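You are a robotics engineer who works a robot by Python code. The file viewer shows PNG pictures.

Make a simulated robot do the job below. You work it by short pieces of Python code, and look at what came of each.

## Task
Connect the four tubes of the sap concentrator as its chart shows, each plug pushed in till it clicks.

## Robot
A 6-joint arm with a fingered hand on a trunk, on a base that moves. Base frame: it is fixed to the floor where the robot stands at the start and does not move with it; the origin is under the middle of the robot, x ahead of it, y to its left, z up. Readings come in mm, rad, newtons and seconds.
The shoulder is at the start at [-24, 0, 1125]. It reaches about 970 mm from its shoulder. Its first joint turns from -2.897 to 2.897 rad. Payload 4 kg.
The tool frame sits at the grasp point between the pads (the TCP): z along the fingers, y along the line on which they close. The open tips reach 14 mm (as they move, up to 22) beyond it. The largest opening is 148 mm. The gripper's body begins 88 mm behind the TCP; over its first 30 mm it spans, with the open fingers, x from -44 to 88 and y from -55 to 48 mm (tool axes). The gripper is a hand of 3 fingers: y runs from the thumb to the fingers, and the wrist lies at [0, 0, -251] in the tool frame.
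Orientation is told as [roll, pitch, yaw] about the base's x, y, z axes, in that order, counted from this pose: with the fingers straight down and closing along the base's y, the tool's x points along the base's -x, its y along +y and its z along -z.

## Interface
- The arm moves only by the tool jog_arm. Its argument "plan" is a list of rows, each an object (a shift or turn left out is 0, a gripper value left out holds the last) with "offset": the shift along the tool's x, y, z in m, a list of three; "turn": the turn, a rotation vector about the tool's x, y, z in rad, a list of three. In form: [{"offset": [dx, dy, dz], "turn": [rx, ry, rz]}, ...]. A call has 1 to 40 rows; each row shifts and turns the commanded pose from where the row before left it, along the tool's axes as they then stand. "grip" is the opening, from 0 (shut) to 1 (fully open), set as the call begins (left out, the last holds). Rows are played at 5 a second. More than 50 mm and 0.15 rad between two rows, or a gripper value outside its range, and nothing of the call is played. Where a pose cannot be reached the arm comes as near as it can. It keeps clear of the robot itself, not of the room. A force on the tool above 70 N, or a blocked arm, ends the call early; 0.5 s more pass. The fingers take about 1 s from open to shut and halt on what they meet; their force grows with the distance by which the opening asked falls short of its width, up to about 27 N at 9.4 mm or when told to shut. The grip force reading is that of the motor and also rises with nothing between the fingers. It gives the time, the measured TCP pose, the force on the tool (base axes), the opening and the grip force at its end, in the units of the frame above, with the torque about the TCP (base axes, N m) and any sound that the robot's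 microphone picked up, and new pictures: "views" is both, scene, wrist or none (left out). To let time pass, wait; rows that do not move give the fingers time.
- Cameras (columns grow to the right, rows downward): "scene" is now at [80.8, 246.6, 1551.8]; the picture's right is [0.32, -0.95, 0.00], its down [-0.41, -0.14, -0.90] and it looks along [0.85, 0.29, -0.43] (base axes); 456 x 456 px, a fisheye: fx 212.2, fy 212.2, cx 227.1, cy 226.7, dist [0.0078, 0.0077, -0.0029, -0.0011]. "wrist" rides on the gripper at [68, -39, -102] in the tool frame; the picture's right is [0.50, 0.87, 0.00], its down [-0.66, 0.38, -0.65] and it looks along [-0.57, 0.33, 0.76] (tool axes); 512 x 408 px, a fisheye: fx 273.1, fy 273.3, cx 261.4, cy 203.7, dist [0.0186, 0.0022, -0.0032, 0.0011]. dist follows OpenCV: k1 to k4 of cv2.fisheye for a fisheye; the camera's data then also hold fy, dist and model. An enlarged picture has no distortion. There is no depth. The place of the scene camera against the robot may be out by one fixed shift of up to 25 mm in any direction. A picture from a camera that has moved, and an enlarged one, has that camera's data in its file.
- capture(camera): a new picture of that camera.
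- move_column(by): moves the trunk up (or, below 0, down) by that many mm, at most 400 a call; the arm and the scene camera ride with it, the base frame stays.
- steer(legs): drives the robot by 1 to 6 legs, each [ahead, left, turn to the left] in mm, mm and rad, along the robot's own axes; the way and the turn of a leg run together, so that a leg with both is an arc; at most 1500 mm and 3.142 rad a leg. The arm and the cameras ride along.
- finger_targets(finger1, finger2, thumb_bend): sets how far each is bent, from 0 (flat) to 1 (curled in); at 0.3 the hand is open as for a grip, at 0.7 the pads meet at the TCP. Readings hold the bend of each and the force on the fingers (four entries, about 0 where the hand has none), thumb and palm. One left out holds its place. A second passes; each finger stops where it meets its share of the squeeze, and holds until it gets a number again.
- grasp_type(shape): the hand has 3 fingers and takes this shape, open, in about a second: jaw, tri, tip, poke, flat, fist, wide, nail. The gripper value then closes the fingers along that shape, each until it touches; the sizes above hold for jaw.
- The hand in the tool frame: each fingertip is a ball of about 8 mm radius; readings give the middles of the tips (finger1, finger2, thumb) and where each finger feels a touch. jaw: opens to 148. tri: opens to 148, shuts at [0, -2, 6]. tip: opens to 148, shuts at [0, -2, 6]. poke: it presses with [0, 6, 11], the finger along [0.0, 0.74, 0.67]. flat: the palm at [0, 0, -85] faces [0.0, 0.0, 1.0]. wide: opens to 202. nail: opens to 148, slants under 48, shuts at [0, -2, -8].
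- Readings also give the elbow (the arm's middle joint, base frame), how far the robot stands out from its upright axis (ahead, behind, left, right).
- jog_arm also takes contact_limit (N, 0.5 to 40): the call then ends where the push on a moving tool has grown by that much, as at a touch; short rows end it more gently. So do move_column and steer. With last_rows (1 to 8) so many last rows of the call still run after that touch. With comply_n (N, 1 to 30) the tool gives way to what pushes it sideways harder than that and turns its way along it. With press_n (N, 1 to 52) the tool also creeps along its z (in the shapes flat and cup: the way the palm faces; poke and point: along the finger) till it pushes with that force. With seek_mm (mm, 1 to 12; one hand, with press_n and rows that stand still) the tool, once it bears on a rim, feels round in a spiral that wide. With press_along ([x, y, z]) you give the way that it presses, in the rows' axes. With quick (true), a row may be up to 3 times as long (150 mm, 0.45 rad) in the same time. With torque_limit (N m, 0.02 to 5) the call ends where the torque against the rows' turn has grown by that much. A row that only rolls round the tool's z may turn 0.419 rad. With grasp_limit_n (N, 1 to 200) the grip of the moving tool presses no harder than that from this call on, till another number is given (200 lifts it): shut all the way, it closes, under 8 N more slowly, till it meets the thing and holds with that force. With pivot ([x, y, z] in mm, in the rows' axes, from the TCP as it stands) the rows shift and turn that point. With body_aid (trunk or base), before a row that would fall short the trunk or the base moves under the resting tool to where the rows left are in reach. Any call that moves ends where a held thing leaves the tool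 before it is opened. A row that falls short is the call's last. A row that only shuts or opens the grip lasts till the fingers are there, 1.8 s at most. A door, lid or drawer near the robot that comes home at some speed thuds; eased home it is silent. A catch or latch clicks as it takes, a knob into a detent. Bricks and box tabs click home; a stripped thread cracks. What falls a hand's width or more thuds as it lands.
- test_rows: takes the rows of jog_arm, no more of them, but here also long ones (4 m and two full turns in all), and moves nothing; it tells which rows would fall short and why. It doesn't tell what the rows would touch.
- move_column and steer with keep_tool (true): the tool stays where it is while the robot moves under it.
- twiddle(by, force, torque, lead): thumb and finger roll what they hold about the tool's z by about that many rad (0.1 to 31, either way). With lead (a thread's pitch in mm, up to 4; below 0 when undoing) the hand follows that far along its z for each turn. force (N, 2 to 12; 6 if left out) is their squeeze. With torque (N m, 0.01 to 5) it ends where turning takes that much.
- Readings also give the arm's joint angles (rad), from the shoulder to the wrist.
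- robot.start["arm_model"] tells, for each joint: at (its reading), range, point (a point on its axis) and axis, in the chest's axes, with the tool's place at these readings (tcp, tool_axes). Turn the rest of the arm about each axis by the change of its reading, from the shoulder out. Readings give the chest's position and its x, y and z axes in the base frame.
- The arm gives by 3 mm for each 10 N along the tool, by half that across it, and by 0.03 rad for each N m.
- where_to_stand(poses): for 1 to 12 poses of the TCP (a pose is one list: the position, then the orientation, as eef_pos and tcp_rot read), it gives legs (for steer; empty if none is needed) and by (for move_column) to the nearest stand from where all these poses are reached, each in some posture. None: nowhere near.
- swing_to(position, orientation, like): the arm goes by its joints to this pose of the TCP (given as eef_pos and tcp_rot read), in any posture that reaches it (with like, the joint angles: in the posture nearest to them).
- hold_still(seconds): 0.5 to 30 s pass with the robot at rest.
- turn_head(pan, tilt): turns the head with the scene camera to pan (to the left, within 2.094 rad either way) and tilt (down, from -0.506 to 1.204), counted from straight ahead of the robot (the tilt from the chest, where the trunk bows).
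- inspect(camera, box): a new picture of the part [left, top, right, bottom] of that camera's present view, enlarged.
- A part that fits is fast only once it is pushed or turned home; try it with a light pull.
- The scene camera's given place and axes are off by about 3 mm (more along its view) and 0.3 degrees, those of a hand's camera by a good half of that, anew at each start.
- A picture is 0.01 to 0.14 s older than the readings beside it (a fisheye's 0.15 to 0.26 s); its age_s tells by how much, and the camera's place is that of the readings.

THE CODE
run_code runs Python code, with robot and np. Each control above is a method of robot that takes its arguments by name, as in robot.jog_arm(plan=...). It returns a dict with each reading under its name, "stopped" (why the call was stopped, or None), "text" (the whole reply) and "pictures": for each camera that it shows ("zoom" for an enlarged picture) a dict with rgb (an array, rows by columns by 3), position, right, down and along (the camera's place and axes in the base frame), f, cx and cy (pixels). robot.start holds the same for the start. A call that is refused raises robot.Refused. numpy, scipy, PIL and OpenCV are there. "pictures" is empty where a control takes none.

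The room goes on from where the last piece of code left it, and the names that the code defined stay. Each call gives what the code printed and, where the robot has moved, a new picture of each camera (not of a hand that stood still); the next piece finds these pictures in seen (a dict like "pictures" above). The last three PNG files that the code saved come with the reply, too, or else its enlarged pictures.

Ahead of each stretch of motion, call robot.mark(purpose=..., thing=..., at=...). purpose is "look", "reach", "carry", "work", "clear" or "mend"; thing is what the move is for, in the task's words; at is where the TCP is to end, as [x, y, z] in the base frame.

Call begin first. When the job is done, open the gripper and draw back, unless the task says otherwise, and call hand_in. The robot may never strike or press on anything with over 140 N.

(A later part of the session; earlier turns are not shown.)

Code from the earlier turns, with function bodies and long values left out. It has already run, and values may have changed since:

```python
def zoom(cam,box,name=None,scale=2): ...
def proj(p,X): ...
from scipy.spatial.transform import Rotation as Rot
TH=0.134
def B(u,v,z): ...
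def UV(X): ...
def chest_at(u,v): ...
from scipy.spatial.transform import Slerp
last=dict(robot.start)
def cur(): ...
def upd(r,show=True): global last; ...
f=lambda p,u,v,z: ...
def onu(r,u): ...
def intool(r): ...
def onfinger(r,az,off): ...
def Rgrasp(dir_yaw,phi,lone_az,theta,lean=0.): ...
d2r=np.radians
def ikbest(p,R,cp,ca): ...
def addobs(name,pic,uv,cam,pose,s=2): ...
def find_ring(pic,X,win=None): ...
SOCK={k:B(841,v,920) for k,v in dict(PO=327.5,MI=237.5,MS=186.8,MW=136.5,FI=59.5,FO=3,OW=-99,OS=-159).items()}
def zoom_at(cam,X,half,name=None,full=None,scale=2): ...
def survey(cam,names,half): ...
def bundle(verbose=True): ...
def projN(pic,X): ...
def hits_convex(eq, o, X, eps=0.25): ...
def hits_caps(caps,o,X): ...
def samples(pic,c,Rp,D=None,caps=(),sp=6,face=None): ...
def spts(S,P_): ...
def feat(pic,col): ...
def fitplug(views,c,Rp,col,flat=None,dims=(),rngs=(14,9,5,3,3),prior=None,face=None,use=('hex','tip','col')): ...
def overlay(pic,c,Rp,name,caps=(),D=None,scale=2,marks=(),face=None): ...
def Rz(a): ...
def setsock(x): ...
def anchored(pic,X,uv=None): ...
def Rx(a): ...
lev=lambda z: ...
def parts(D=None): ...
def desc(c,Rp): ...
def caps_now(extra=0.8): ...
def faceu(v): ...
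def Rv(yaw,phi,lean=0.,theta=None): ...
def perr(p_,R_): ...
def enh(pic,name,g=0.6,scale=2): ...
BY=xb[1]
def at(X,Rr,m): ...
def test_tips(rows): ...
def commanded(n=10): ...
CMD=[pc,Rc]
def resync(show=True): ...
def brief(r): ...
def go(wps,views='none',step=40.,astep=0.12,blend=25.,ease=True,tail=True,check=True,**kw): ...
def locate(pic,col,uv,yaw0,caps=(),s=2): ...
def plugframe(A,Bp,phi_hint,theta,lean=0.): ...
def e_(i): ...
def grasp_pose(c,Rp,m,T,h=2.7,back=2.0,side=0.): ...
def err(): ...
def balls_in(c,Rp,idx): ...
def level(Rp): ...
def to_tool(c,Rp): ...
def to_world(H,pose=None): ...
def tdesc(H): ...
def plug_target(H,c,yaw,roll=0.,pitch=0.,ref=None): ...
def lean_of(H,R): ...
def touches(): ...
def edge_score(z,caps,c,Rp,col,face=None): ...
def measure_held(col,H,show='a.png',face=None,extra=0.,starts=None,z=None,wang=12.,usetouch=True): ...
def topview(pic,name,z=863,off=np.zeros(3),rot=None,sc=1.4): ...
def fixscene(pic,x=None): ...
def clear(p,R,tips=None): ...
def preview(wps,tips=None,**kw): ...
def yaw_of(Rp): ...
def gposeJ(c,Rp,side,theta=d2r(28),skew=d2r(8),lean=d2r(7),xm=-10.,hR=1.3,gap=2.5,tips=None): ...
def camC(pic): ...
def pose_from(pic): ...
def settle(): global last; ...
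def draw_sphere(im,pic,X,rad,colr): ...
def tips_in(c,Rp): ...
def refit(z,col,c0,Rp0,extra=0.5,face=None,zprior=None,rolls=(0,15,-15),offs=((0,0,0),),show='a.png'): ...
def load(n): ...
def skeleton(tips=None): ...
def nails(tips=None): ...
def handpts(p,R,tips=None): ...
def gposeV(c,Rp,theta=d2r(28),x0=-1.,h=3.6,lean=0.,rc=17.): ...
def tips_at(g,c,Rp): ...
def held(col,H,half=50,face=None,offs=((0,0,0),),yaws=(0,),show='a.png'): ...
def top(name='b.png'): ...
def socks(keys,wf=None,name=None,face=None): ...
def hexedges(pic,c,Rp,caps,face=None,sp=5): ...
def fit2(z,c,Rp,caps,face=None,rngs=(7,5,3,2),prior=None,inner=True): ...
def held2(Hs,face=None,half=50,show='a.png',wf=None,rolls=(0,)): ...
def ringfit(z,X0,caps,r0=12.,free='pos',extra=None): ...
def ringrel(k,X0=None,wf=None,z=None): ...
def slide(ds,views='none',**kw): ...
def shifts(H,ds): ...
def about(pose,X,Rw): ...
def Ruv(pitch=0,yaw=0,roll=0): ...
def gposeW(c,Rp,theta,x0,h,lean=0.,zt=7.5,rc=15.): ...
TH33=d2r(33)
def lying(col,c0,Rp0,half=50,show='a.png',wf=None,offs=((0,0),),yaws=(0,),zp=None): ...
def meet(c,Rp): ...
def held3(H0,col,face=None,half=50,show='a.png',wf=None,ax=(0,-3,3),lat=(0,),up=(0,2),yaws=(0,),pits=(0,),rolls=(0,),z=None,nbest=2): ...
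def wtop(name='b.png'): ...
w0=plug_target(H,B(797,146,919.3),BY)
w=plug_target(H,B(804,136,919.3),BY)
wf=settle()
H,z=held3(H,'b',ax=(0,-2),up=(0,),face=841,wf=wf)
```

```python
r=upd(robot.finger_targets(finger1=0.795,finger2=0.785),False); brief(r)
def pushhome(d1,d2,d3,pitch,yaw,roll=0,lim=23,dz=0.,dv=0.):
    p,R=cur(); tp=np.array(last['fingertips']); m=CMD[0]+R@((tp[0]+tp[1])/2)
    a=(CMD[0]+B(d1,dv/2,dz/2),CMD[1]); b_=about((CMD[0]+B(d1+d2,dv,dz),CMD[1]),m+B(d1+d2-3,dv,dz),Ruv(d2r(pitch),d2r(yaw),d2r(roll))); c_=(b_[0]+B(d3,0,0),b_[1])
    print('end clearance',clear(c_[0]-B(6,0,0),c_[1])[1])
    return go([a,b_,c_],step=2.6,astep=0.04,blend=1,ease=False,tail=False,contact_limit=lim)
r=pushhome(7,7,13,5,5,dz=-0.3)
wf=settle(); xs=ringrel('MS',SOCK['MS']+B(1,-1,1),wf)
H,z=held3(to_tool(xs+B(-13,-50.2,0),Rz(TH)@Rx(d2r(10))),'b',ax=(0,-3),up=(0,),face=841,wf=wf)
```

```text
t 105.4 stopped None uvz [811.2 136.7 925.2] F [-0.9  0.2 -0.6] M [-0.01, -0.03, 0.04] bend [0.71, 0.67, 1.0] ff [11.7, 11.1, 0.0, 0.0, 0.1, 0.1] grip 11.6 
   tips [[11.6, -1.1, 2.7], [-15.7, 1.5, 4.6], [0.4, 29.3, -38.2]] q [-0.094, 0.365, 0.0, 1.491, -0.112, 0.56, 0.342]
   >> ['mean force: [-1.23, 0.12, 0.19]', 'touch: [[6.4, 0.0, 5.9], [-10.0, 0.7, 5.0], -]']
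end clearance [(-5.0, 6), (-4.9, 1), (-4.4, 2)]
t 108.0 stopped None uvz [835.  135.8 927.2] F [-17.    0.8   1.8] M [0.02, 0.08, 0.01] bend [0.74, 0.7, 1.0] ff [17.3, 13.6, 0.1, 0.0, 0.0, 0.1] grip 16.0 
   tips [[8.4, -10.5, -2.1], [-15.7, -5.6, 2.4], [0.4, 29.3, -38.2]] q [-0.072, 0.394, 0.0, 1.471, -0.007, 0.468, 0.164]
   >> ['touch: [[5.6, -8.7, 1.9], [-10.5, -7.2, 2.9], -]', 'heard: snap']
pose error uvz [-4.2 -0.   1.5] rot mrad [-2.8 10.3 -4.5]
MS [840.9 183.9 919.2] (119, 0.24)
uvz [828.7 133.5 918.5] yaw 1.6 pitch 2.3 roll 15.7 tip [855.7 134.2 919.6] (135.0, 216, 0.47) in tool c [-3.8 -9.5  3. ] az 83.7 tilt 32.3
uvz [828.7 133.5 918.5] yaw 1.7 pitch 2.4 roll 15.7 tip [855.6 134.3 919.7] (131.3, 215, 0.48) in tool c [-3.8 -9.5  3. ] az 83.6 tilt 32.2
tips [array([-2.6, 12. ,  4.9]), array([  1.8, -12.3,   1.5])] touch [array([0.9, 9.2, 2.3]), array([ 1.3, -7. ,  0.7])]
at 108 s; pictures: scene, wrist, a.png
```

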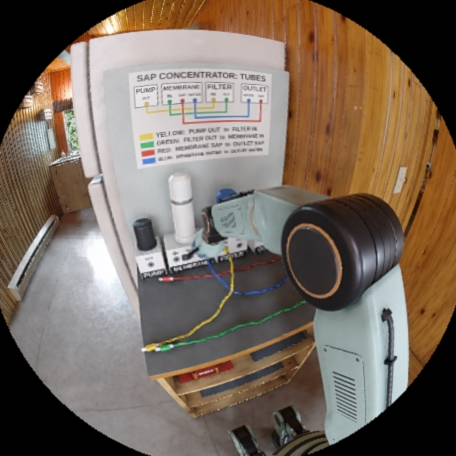

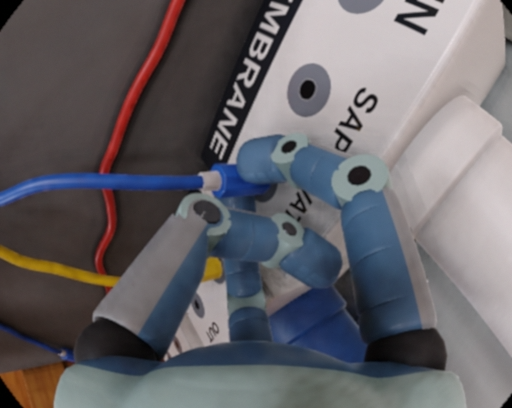

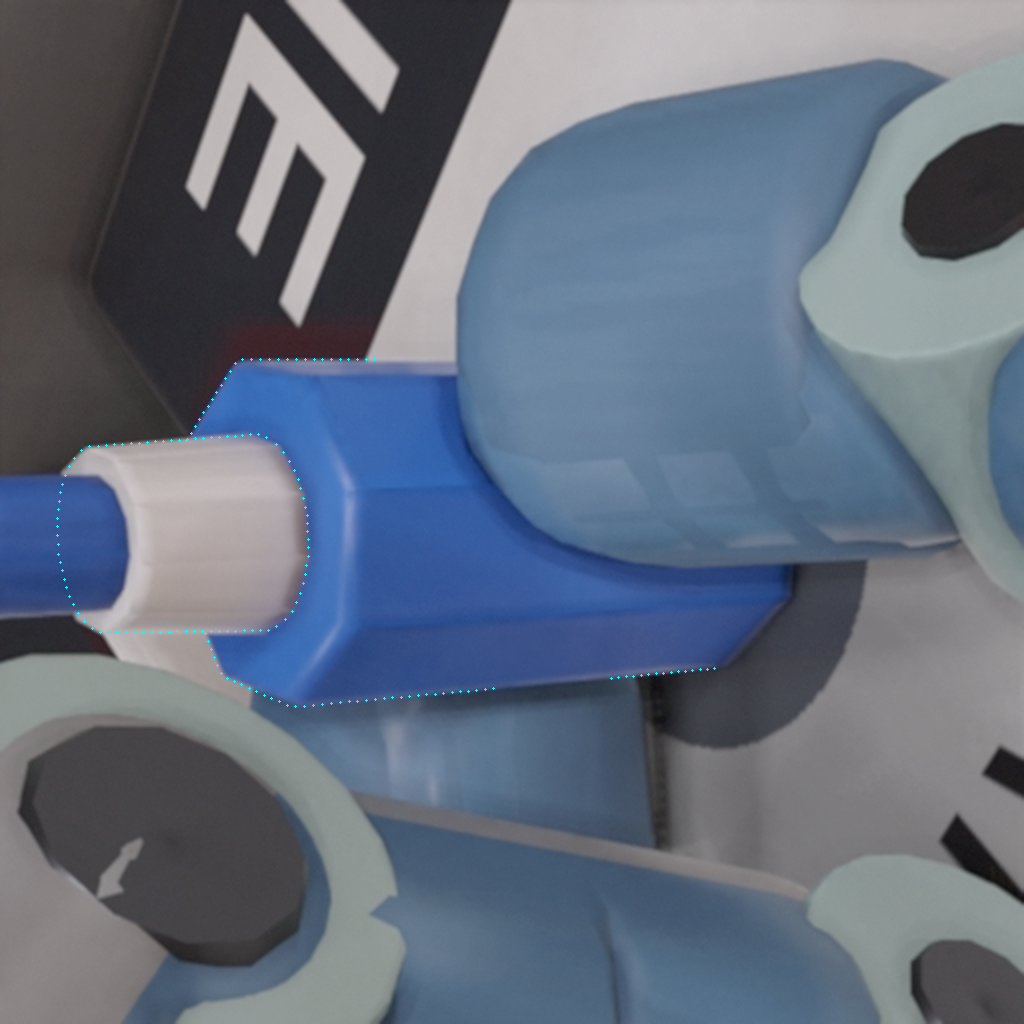

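```python
r=slide([(-5,0,0),(-6,0,0),(-5,0,0),(-3,0,0),(-2,0,0)])
wf=settle(); xs=ringrel('MS',SOCK['MS']+B(1,-1,1),wf)
H,z=held3(to_tool(xs+B(-12.3,-50.2,0),Rz(TH)@Rx(d2r(14))),'b',ax=(0,),up=(0,),face=841,wf=wf)
print(UV(CMD[0]))
_=top()
```

```text
t 109.4 stopped None uvz [823.1 136.8 925.9] F [6.5 0.5 0.1] M [-0.02, 0.02, 0.05] bend [0.71, 0.66, 1.0] ff [12.8, 11.3, 0.1, 0.0, 0.1, 0.0] grip 11.9 
   tips [[9.9, -0.3, 3.5], [-14.8, 4.2, 6.9], [-0.2, 27.0, -41.3]] q [-0.075, 0.354, 0.0, 1.548, -0.012, 0.421, 0.169]
   >> ['touch: [[4.7, -0.4, 4.5], [-9.8, 2.5, 5.8], -]']
pose error uvz [4.9 1.  0.2] rot mrad [-1.3  1.3 -1.5]
MS [839.8 184.8 919.7] (121, 0.23)
uvz [827.5 134.4 918.5] yaw 1.4 pitch 3.0 roll 14.6 tip [854.5 135.1 920. ] (120.6, 197, 0.5) in tool c [-3.   0.8  7.9] az 83.9 tilt 32.0
uvz [826.3 135.4 920.1] yaw -1.2 pitch -2.8 roll 11.3 tip [853.3 134.8 918.8] (67.4, 151, 0.89) in tool c [-2.   0.6  6. ] az 87.4 tilt 37.7
tips [array([-2.3, 12.8,  4.3]), array([  1.2, -12.1,   1.5])] touch [array([-2.2,  7.7,  2.9]), array([-0.4, -7. ,  2. ])]
[818.19 135.77 925.71]
at 109 s; pictures: scene, wrist, a.png, b.png
```

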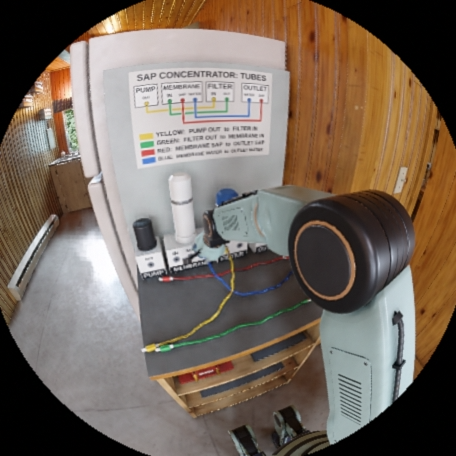

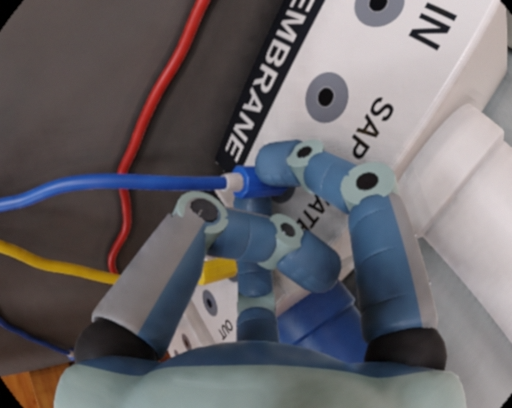

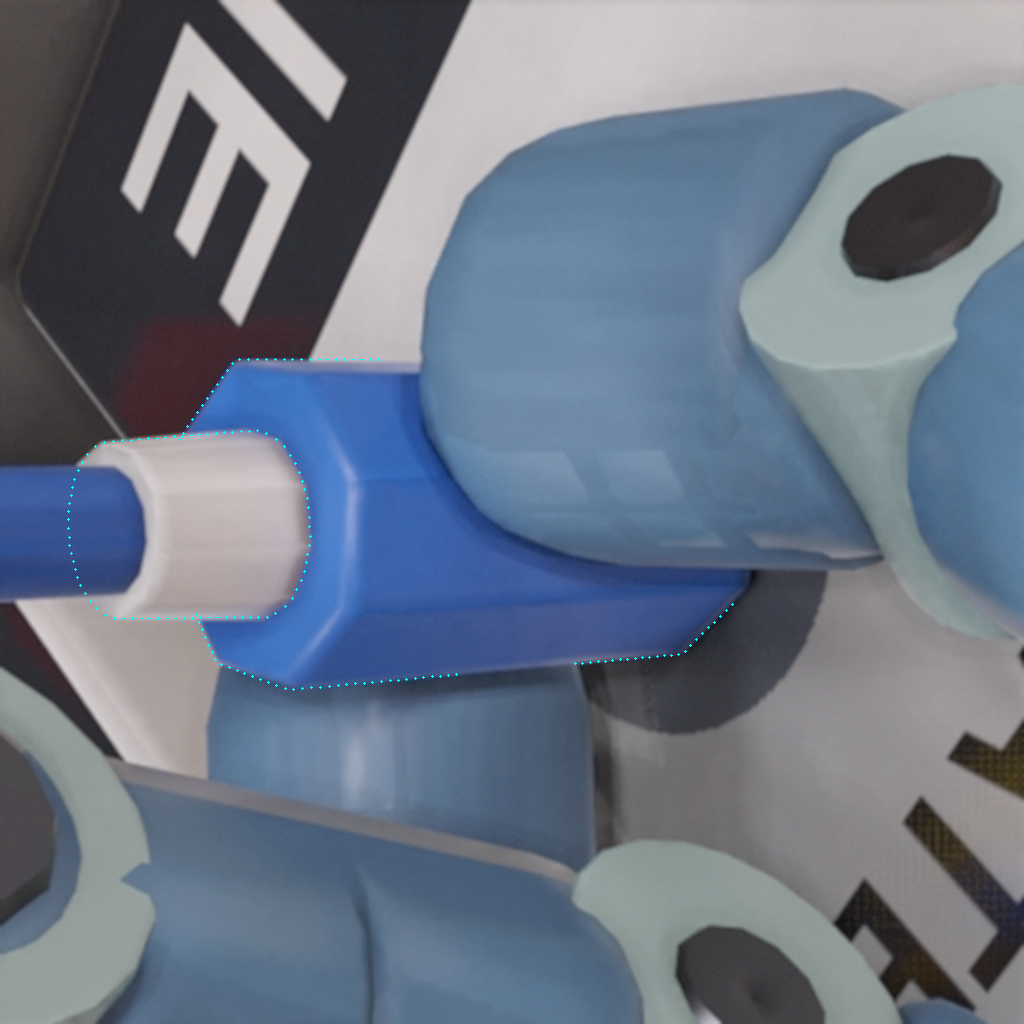

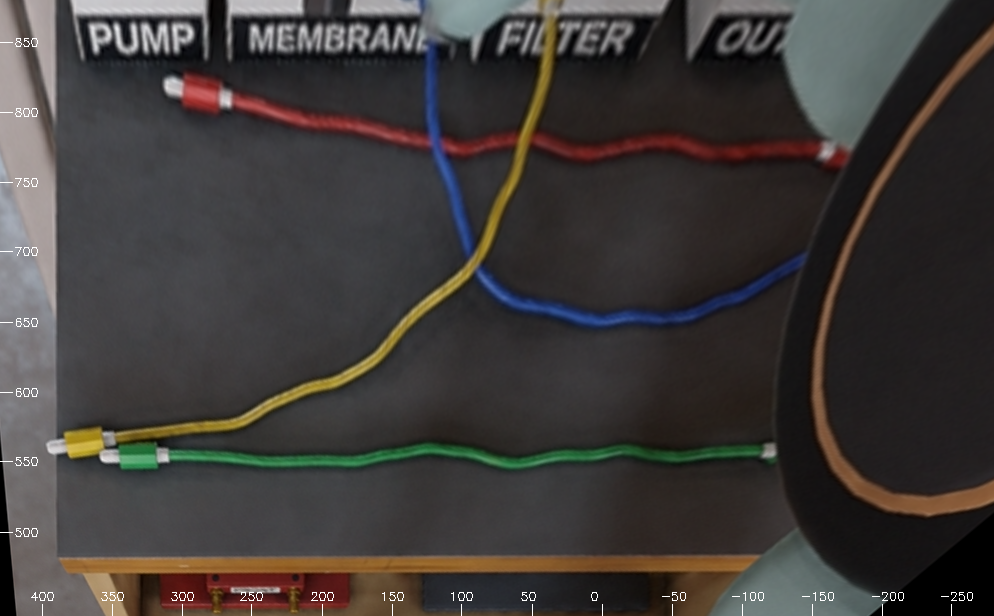

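```python
robot.mark(purpose='clear',thing='blue plug in MEMBRANE WATER',at=[float(x) for x in CMD[0]+B(-25,0,32)])
r=upd(robot.finger_targets(finger1=0.615,finger2=0.615),False); brief(r)
zz=fixscene(zoom('scene',[130,325,190,370],'c.png'))
cY,RY=locate(zz,'y',(proj(zz,B(563,370,867))+0.5)*2,97)
cG,RG=locate(zz,'g',(proj(zz,B(555,332,867))+0.5)*2,90)
g=gposeW(cY,RY,TH33,-2,2.4,zt=6.0); pre=(g[0]+B(0,-6,36),g[1])
w1=(CMD[0]+B(-10,0,4),CMD[1]); w2=(CMD[0]+B(-26,1,32),CMD[1])
Rm=Slerp([0,1],Rot.from_matrix([CMD[1],g[1]]))(0.5).as_matrix()
w3=(B(680,245,960),Rm)
preview([w1,w2,w3,pre],step=32,blend=10)
```

```text
t 110.7 stopped None uvz [818.  137.6 925.8] F [-4.8  1.1  1.2] M [0.02, -0.06, 0.14] bend [0.62, 0.61, 1.0] ff [4.9, 0.1, 0.1, 0.1, 0.0, 0.0] grip 3.2 
   tips [[19.9, 10.3, 6.6], [-22.4, 12.3, 5.7], [0.4, 28.8, -38.7]] q [-0.075, 0.346, 0.0, 1.56, -0.009, 0.419, 0.166]
   >> ['mean force: [0.42, 0.31, 0.12]', 'touch: [[22.7, 17.4, 10.7], -, -]']
y uvz [560.1 367.9 869.6] yaw 98.6 pitch 0.0 roll 0.0 (72, 0.1402567853467349)
g uvz [551.7 330.6 867.8] yaw 90.9 pitch 0.0 roll 0.0 (71, 0.1966570238721697)
18 rows; table (38.9, 55) box (12.4, 0) wall [317.8, 318.7, 317.3] (316.3, 52) | end ([(38.9, 55), (40.8, 56), (41.0, 0)], [(214.6, 52), (220.6, 10), (221.6, 9)], [(410.3, 52)])
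every row is in reach
at 111 s; pictures: scene, wrist, c.png
```

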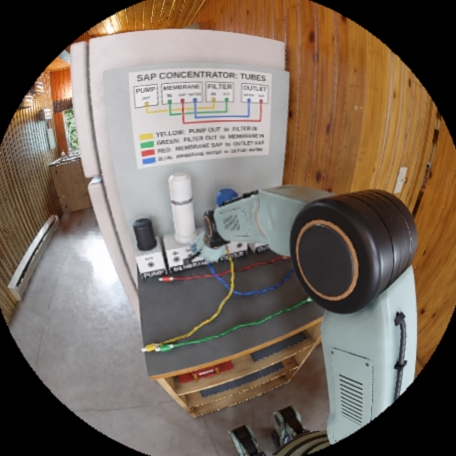

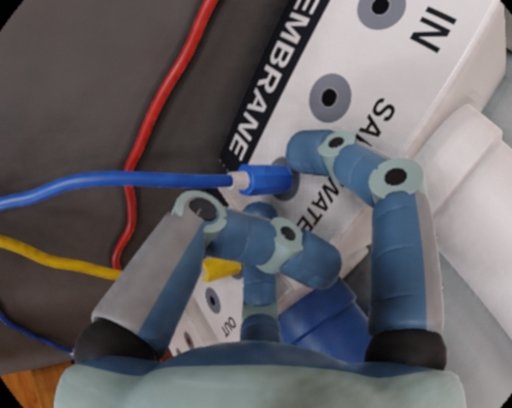

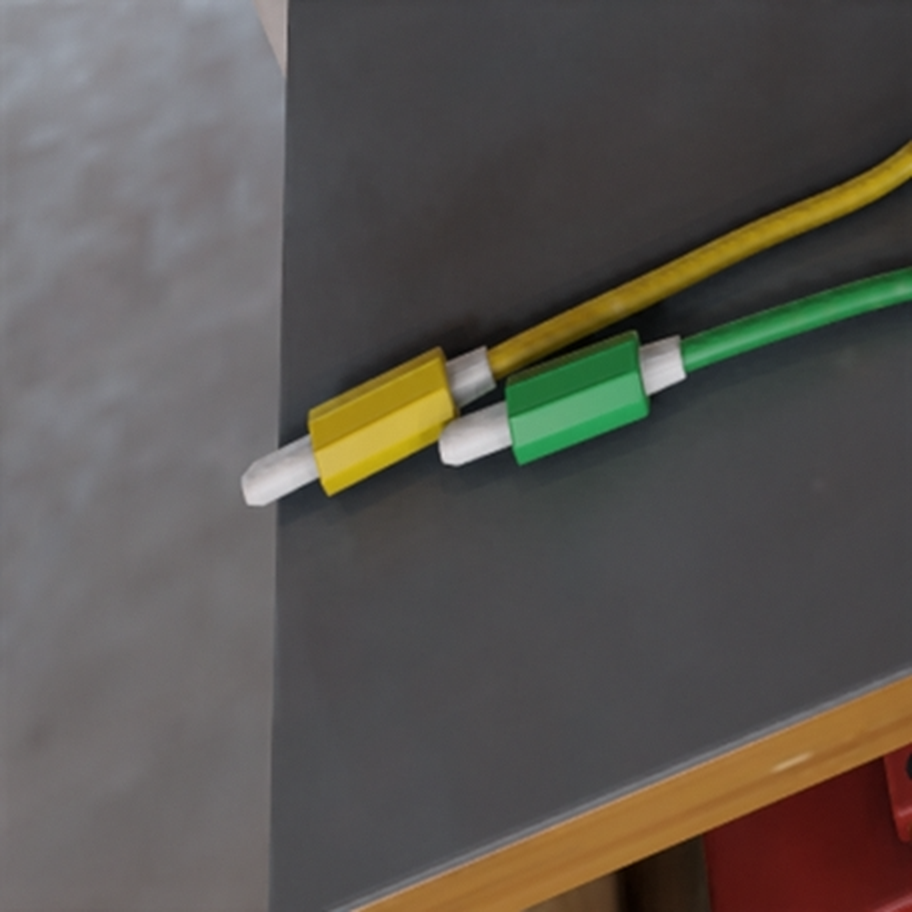

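```python
g=gposeW(cY,RY,TH33,-1,2.4,zt=6.0); pre=(g[0]+B(0,-4,30),g[1])
robot.mark(purpose='reach',thing='yellow tube, left plug',at=[float(x) for x in g[0]])
r=go([w1,w2,w3,pre],step=32,blend=10)
if not r['stopped']:
    cY,RY=lying('y',cY,RY,offs=((0,0),(3,-2),(-3,2)))
```

```text
t 114.9 stopped None uvz [561.2 353.6 902.8] F [ 0.6  0.  -0.4] M [-0.01, 0.0, -0.01] bend [0.61, 0.61, 1.0] ff [0.1, 0.0, 0.1, 0.1, 0.0, 0.0] grip 0.1 
   tips [[21.5, 12.7, 5.8], [-21.6, 13.5, 6.1], [0.4, 28.8, -38.7]] q [-0.309, 0.206, 0.0, 1.873, 0.672, 0.897, -1.859]
pose error uvz [-0.5  0.2 -0.1] rot mrad [ 0.7  2.1 -2. ]
y uvz [563.1 367.7 866.5] yaw 98.9 pitch 0.3 roll -4.3 (213.1, 325, 0.41)
y uvz [563.1 367.7 866.5] yaw 98.9 pitch 0.3 roll -4.3 (211.1, 325, 0.42)
at 115 s; pictures: scene, wrist, a.png
```

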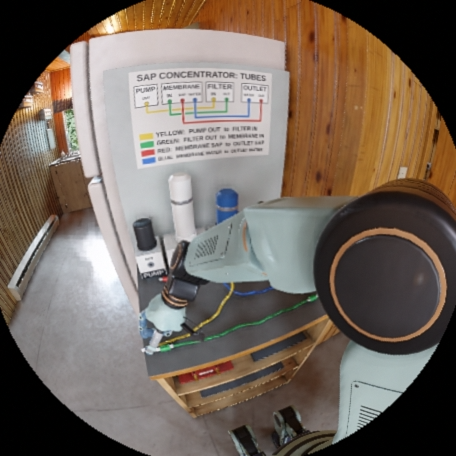

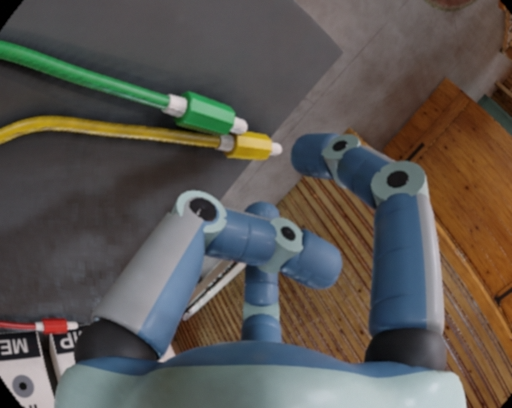

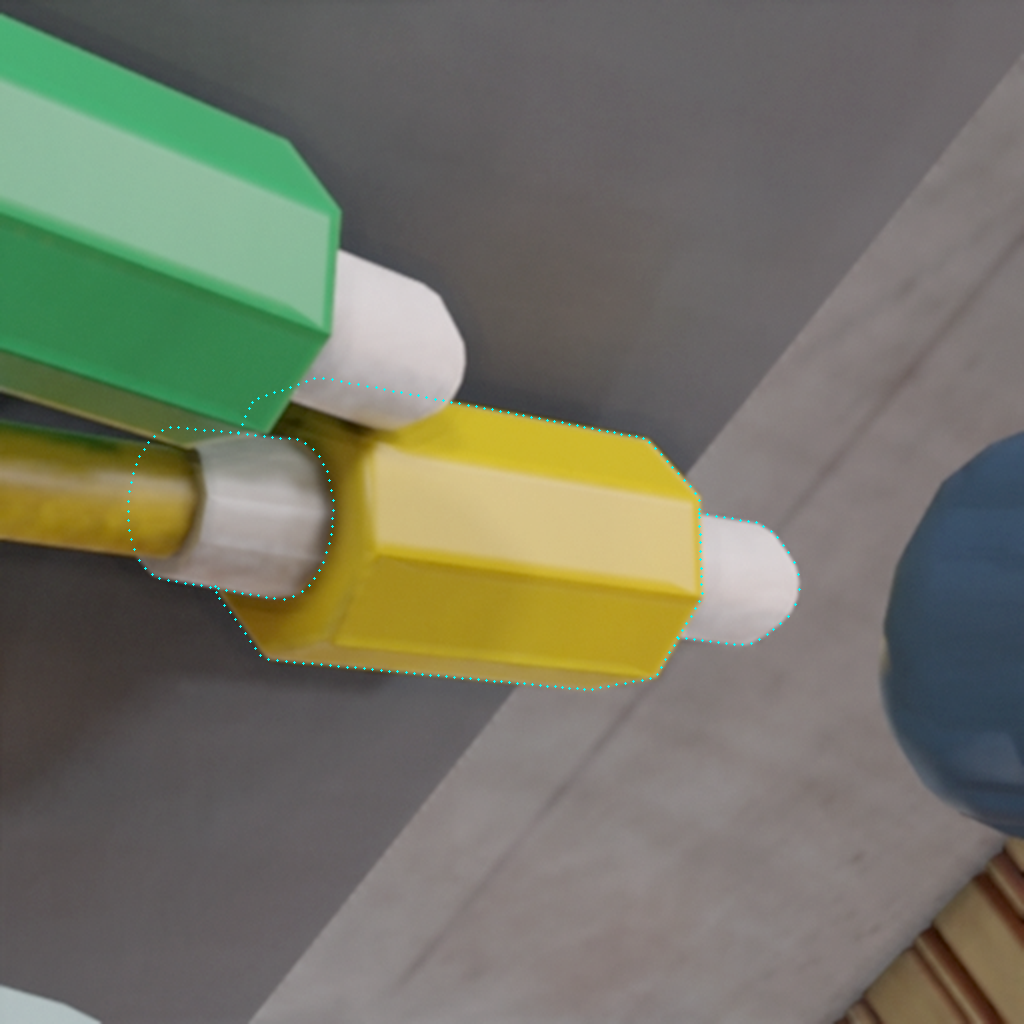

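```python
g=gposeW(cY,RY,TH33,-1.5,2.2,zt=6.0)
r=go([g],step=14)
cY,RY=lying('y',cY,RY); m=meet(cY,RY)
```

```text
t 115.9 stopped None uvz [564.8 356.4 870.1] F [-0.8  0.1 -0.2] M [-0.03, 0.01, 0.01] bend [0.61, 0.61, 1.0] ff [0.0, 0.1, 0.1, 0.0, 0.0, 0.0] grip 0.0 
   tips [[21.5, 12.7, 5.8], [-21.6, 13.5, 6.1], [-0.1, 28.8, -38.0]] q [-0.309, 0.265, 0.0, 1.888, 0.716, 0.838, -1.923]
pose error uvz [-0.1 -0.3  0.4] rot mrad [ 0.7  2.1 -7.1]
y uvz [562.4 370.3 863.8] yaw 99.4 pitch 0.9 roll -4.6 (158.7, 256, 0.49)
tips [array([ 2.8, 21.4,  7.4]), array([  3. , -21.7,   7.4])] meet [-1.8 -0.   4.3] [(1.3, 55), (1.3, 56), (3.2, 0)]
at 116 s; pictures: scene, wrist, a.png
```

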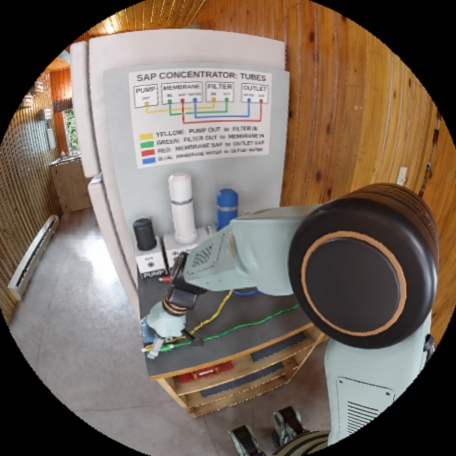

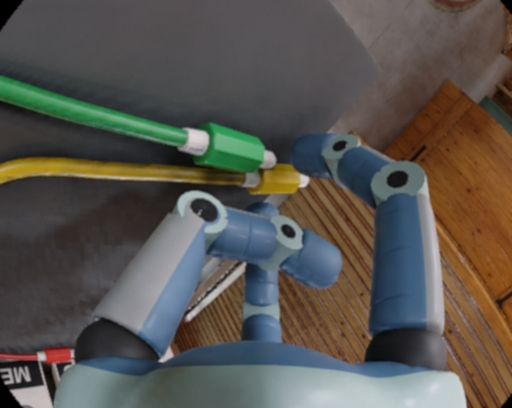

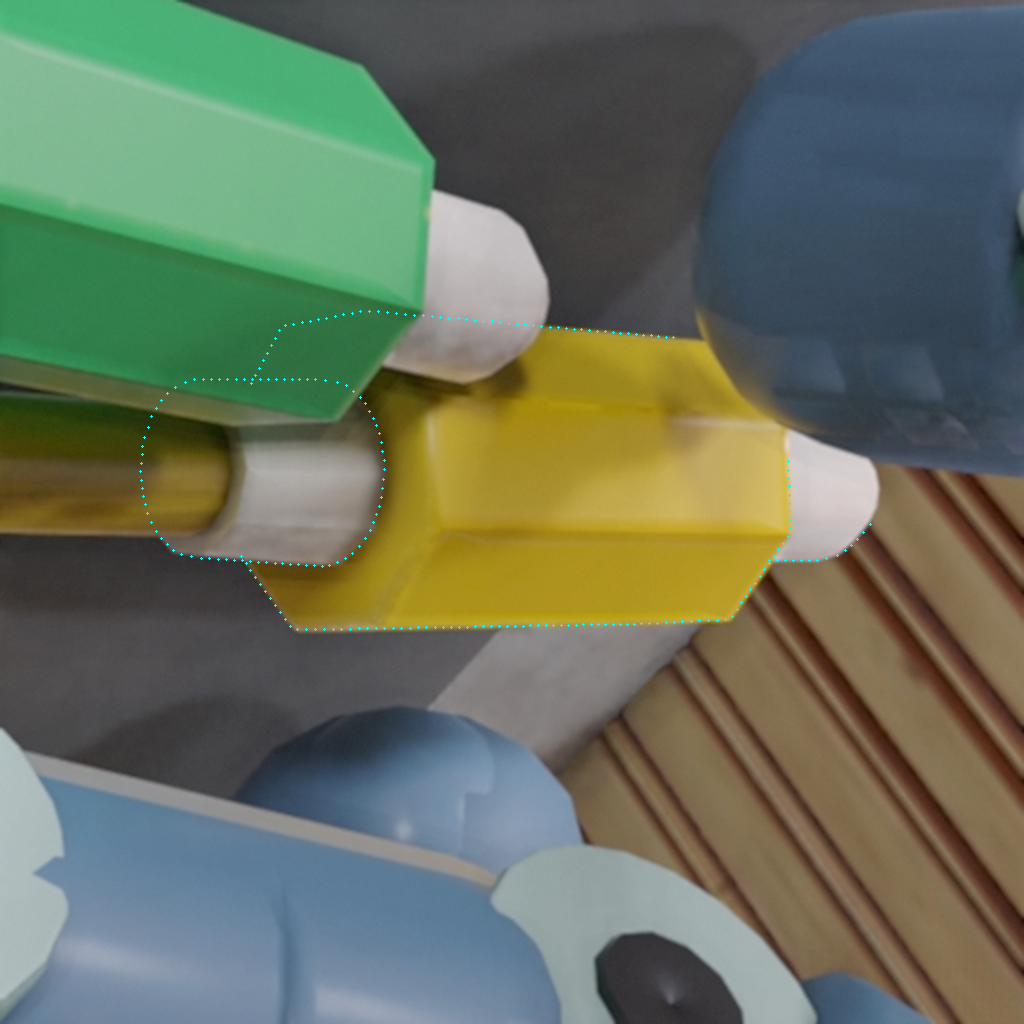

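```python
r=slide([(0,0,-1.4)])
cY,RY=lying('y',cY,RY,show=None); m=meet(cY,RY)
if m[2]<3.9 and abs(m[1])<2:
    r=upd(robot.finger_targets(finger1=0.755,finger2=0.755),False); brief(r)
    H0=to_tool(cY,RY); H,z=held3(H0,'y',ax=(-1,-4),lat=(0,),up=(0,2),yaws=(0,))
```

```text
t 116.6 stopped None uvz [565.9 357.3 868.4] F [ 0.1 -0.6  1.2] M [0.02, -0.04, -0.06] bend [0.61, 0.61, 1.0] ff [0.0, 1.0, 0.0, 0.1, 0.0, 0.0] grip 0.7 
   tips [[21.5, 12.7, 5.8], [-21.6, 13.5, 6.1], [-0.1, 28.8, -38.0]] q [-0.307, 0.269, 0.0, 1.888, 0.717, 0.836, -1.927]
   >> ['touch: [-, [-23.0, 8.0, 14.9], -]']
pose error uvz [1.1 0.6 0.1] rot mrad [ 0.7  2.1 -7.1]
y uvz [564.4 370.3 865.8] yaw 99.7 pitch 1.2 roll -1.3 (131.5, 242, 0.56)
tips [array([ 1.3, 21.5,  4.7]), array([  1.3, -21.6,   4.8])] meet [-3.4  0.1  1.6] [(0.6, 55), (0.7, 56), (2.5, 0)]
t 117.8 stopped None uvz [564.4 357.5 872. ] F [ 0.6  2.7 10.6] M [0.12, 0.02, 0.0] bend [0.66, 0.67, 1.0] ff [11.1, 11.7, 0.0, 0.0, 0.0, 0.0] grip 11.7 
   tips [[13.7, 5.8, 6.1], [-12.1, 6.1, 5.5], [-0.1, 28.8, -38.0]] q [-0.307, 0.265, 0.0, 1.883, 0.719, 0.841, -1.925]
   >> ['mean force: [-1.08, 1.28, 6.23]', 'touch: [[11.1, 3.9, 9.0], [-9.6, 4.3, 9.9], -]']
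uvz [566.  368.  865.5] yaw 101.5 pitch 2.2 roll 1.9 tip [560.6 394.4 866.6] (104.7, 187, 0.48) in tool c [-1.2  4.5  9.1] az 86.7 tilt 31.2
uvz [565.9 367.9 865.6] yaw 101.4 pitch 2.2 roll 1.9 tip [560.6 394.4 866.6] (103.2, 189, 0.48) in tool c [-1.2  4.4  9.1] az 86.7 tilt 31.2
tips [array([ 0.2, 14.9,  3.3]), array([ -1.2, -10.9,   3.9])] touch [array([ 0.1, 12.3, -0.2]), array([-0.1, -8.4, -0.7])]
at 118 s; pictures: scene, wrist, a.png
```

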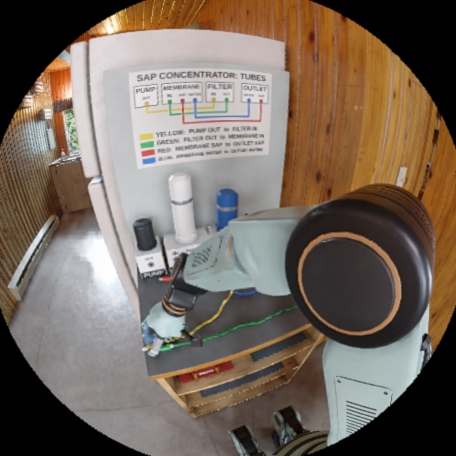

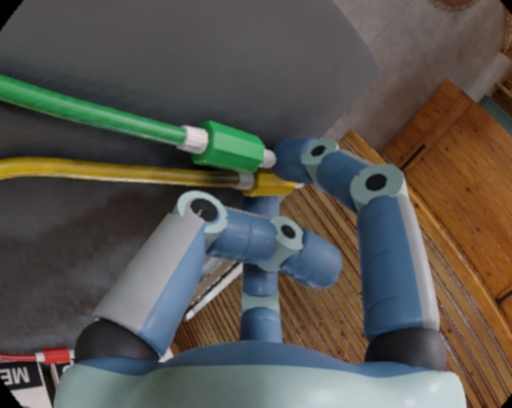

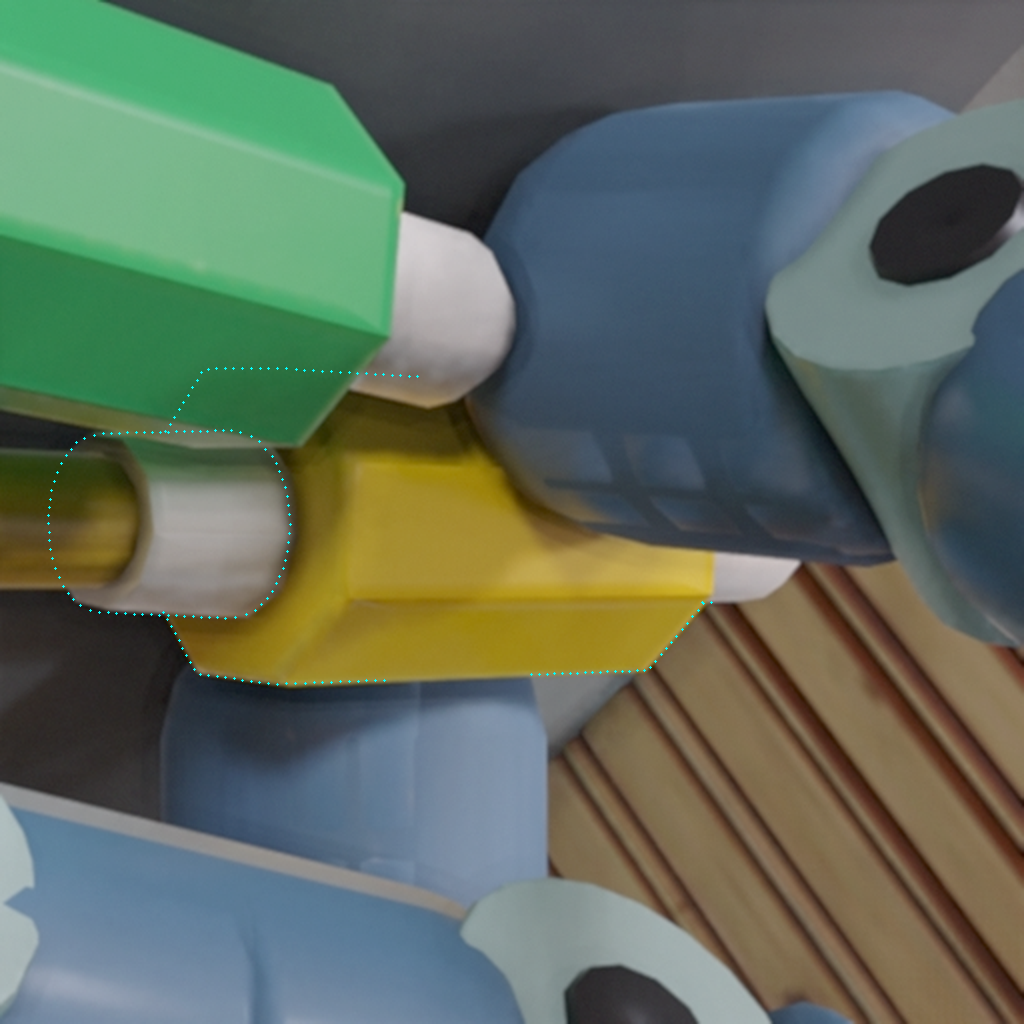

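```python
robot.mark(purpose='carry',thing='yellow plug to PUMP OUT',at=[float(x) for x in plug_target(H,SOCK['PO']-B(13,0,0),0.)[0]])
w1=(CMD[0]+B(2,0,18),CMD[1]); w2=plug_target(H,B(600,370,903),d2r(84)); w3=plug_target(H,B(680,362,917),d2r(48))
preview([w1,w2,w3],step=22,astep=0.1,blend=10)
r=go([w1,w2,w3],step=22,astep=0.1,blend=10)
H,z=held3(H,'y',ax=(0,-3),up=(0,),yaws=(0,6),face=841)
_=top()
```

```text
12 rows; table (7.2, 55) box (128.5, 10) wall [416.7, 418.1, 421.0] (416.7, 52) | end ([(50.2, 56), (50.3, 55), (52.6, 6)], [(128.5, 10), (129.5, 9), (133.4, 7)], [(455.2, 52)])
every row is in reach
t 120.7 stopped None uvz [673.2 354.9 921.2] F [ 0.3 -0.8 -0.4] M [0.02, 0.0, 0.04] bend [0.67, 0.68, 1.0] ff [6.4, 6.3, 0.0, 0.0, 0.0, 0.0] grip 6.1 
   tips [[14.4, 1.9, 4.9], [-13.1, 1.5, 4.8], [-0.3, 28.5, -40.1]] q [-0.398, 0.213, 0.0, 1.789, 0.339, 0.476, -0.674]
   >> ['touch: [[8.3, 2.5, 6.1], [-7.0, 0.8, 6.5], -]']
pose error uvz [-0.1 -1.7 -1.3] rot mrad [-0.7 -2.3  1.9]
uvz [655.4 360.6 937.2] yaw 65.5 pitch 24.5 roll 13.4 tip [665.6 383.  948.4] (71.0, 172, 0.66) in tool c [ 15.5  -2.4 -17.3] az 70.7 tilt 5.5
uvz [669.3 363.4 925.2] yaw 55.3 pitch 12.8 roll -10.2 tip [684.3 385.1 931.2] (70.9, 168, 0.79) in tool c [ 7.4  1.6 -1.1] az 79.1 tilt 18.3
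tips [array([ 14. ,  -5.9, -16.8]), array([  4.1, -31.6, -17.6])] touch [array([ 13. , -12. , -17.7]), array([  6.5, -25.9, -19.3])]
at 121 s; pictures: scene, wrist, a.png, b.png
```

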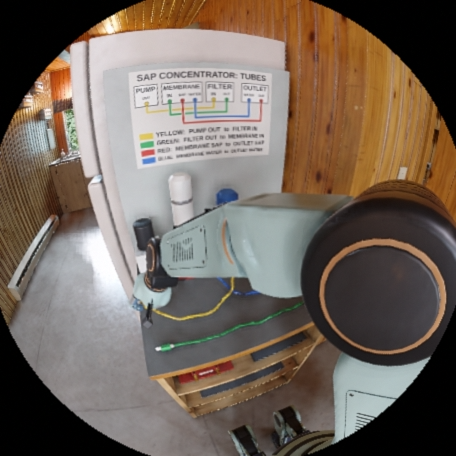

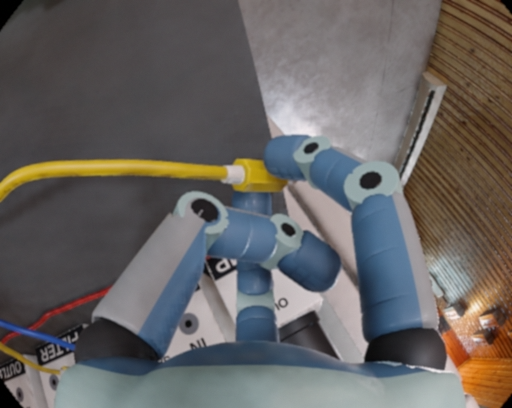

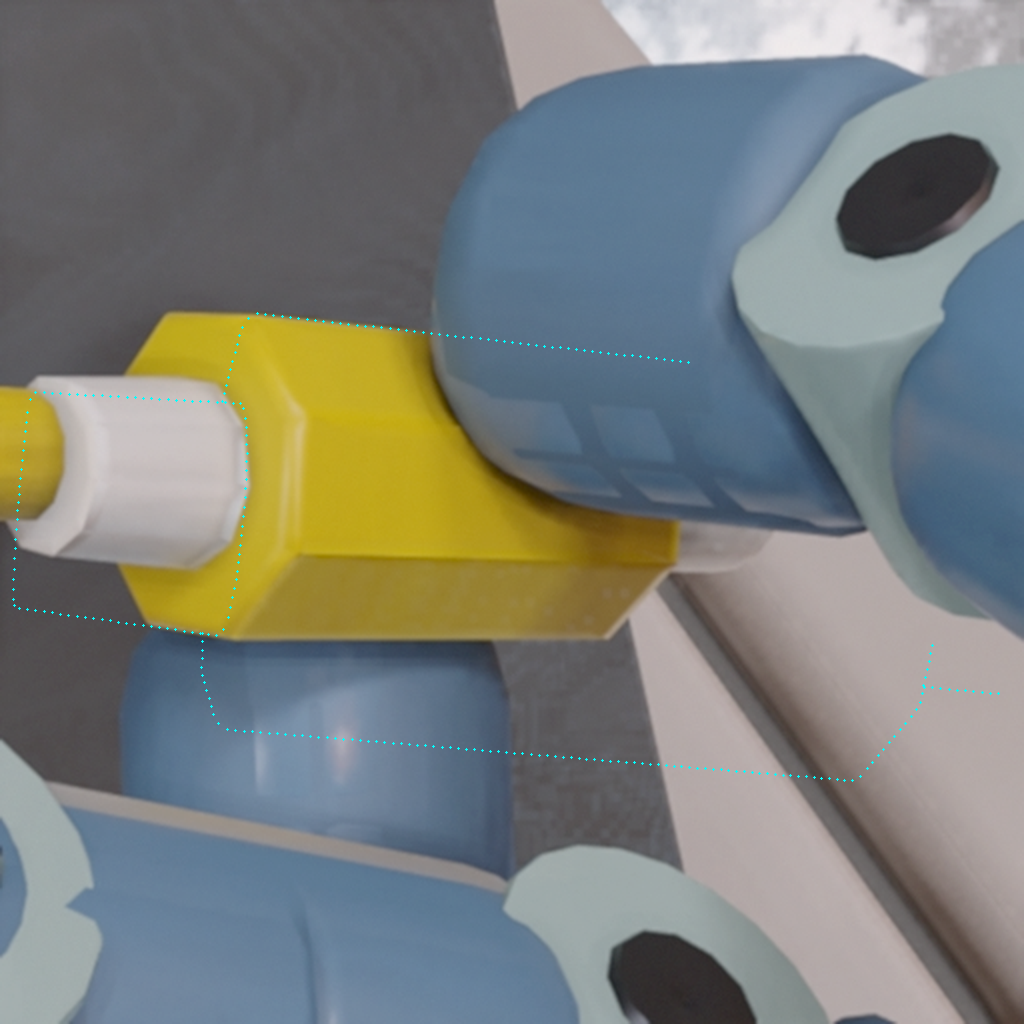

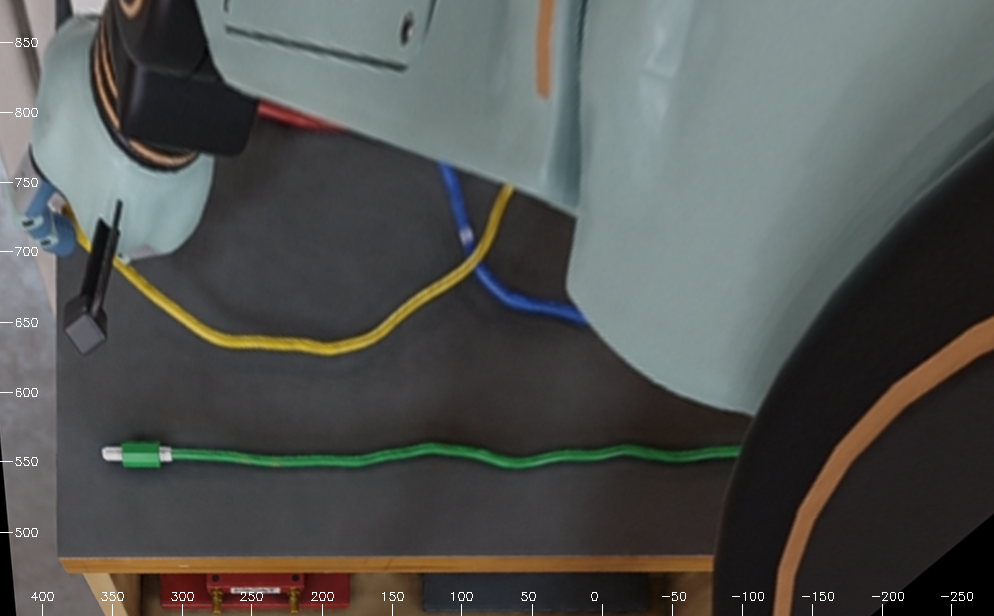

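```python
def Hguess(az=90,tilt=32,x=2.,h=4.,roll=0):
    tp=np.array(last['fingertips']); m=(tp[0]+tp[1])/2; a=np.array([np.cos(d2r(az))*np.cos(d2r(tilt)),np.sin(d2r(az))*np.cos(d2r(tilt)),np.sin(d2r(tilt))])
    up=np.array([0,0,-1.]); up=up-a*(up@a); up/=np.linalg.norm(up); T=np.column_stack([a,np.cross(up,a),up])
    return m+T@np.array([x,-1.,-h]),T@Rx(d2r(roll))
H,z=held3(Hguess(88,31,0.5,4),'y',ax=(0,-2,2),up=(0,),yaws=(0,),face=841)
```

```text
uvz [675.9 360.3 916.8] yaw 45.9 pitch -0.0 roll 5.5 tip [694.7 379.7 916.8] (183.1, 244, 0.34) in tool c [-0.1 -0.8  7.7] az 89.0 tilt 31.4
uvz [675.9 360.3 916.8] yaw 45.9 pitch -0.0 roll 5.5 tip [694.7 379.7 916.8] (183.1, 244, 0.34) in tool c [-0.1 -0.8  7.7] az 89.0 tilt 31.4
tips [array([ 1.1, 14.4,  4.2]), array([  0.3, -13.1,   3.3])] touch [array([2.1, 8.3, 3.3]), array([ 0.6, -7. ,  1.7])]
at 121 s; pictures: a.png
```

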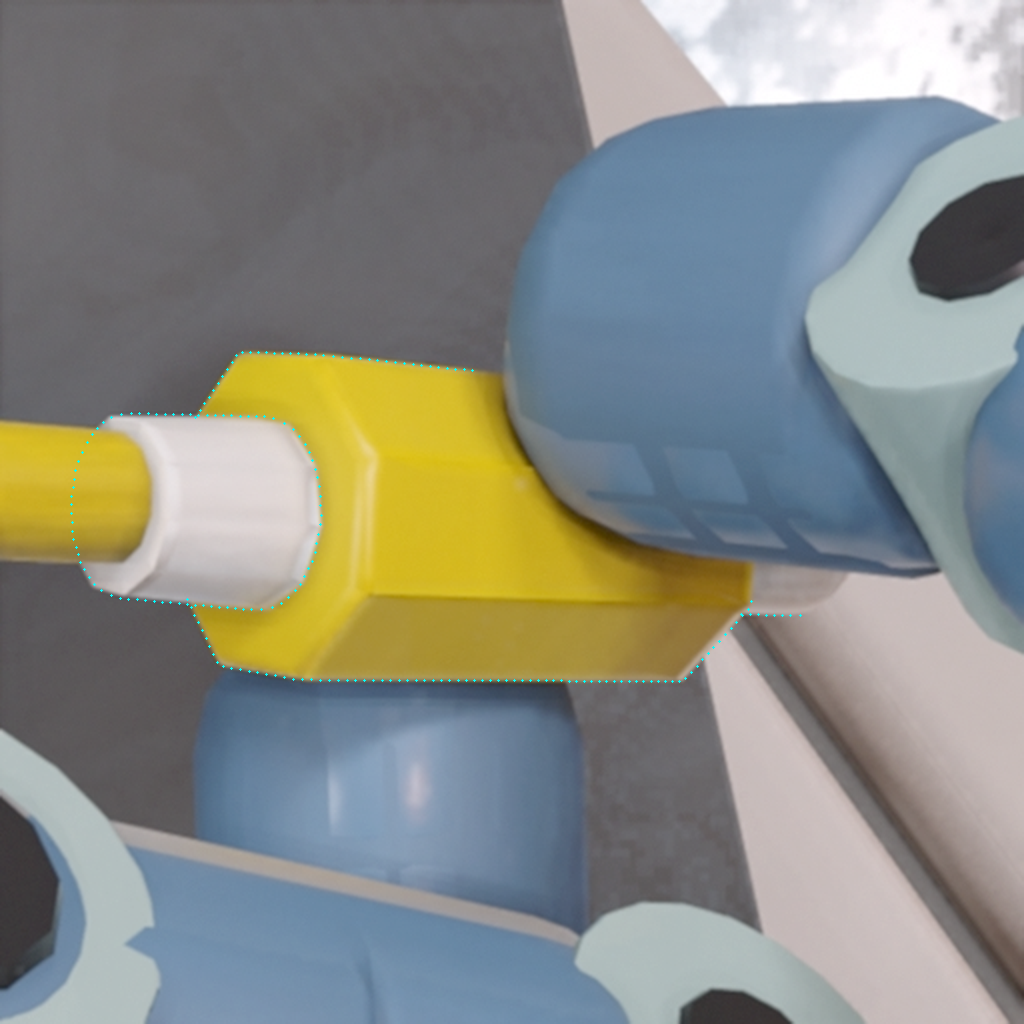

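```python
w1=plug_target(H,B(760,340,919),d2r(12)); w2=plug_target(H,B(790,327,919),d2r(-2)); w3=plug_target(H,B(802,326,919),d2r(-3))
preview([w1,w2,w3],step=22,astep=0.1,blend=10)
r=go([w1,w2,w3],step=22,astep=0.1,blend=10)
wf=settle(); H,z=held3(H,'y',ax=(0,),up=(0,),yaws=(0,5),face=841,wf=wf)
for k in('PO','MI'): ringrel(k,SOCK[k]+B(1,0,1),wf)
```

```text
11 rows; table (48.6, 56) box (26.1, 1) wall [458.6, 465.3, 472.8] (458.6, 52) | end ([(52.0, 56), (52.4, 55), (54.5, 6)], [(26.1, 1), (26.3, 0), (26.6, 2)], [(526.9, 10)])
every row is in reach
t 123.8 stopped None uvz [799.2 326.9 925.3] F [-0.1  0.2 -0.5] M [0.01, -0.04, 0.03] bend [0.68, 0.68, 1.0] ff [6.1, 5.9, 0.1, 0.0, 0.1, 0.0] grip 5.7 
   tips [[14.4, 1.9, 4.9], [-12.3, 2.0, 5.2], [-0.3, 28.5, -40.1]] q [-0.464, 0.48, 0.0, 1.333, -0.532, 0.716, 0.836]
   >> ['touch: [[8.4, 1.6, 7.2], [-7.6, 0.6, 6.8], -]']
pose error uvz [ 0.6  0.6 -0.7] rot mrad [-0.8  1.5 -2.3]
uvz [804.9 326.1 915.3] yaw -4.5 pitch 3.4 roll 7.1 tip [831.8 324.  916.9] (130.1, 209, 0.61) in tool c [-0.8 -0.2 10.3] az 90.3 tilt 27.9
uvz [804.9 326.1 915.3] yaw -4.5 pitch 3.4 roll 7.2 tip [831.8 324.  916.9] (124.4, 208, 0.66) in tool c [-0.8 -0.2 10.3] az 90.4 tilt 27.9
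tips [array([-1.1, 15.1,  5.8]), array([ -0.8, -11.6,   5.4])] touch [array([-0.2,  9.2,  3.6]), array([-1.1, -6.8,  3.4])]
PO [835.9 328.2 921.2] (25, 0.19)
at 126 s; pictures: scene, wrist, a.png
```

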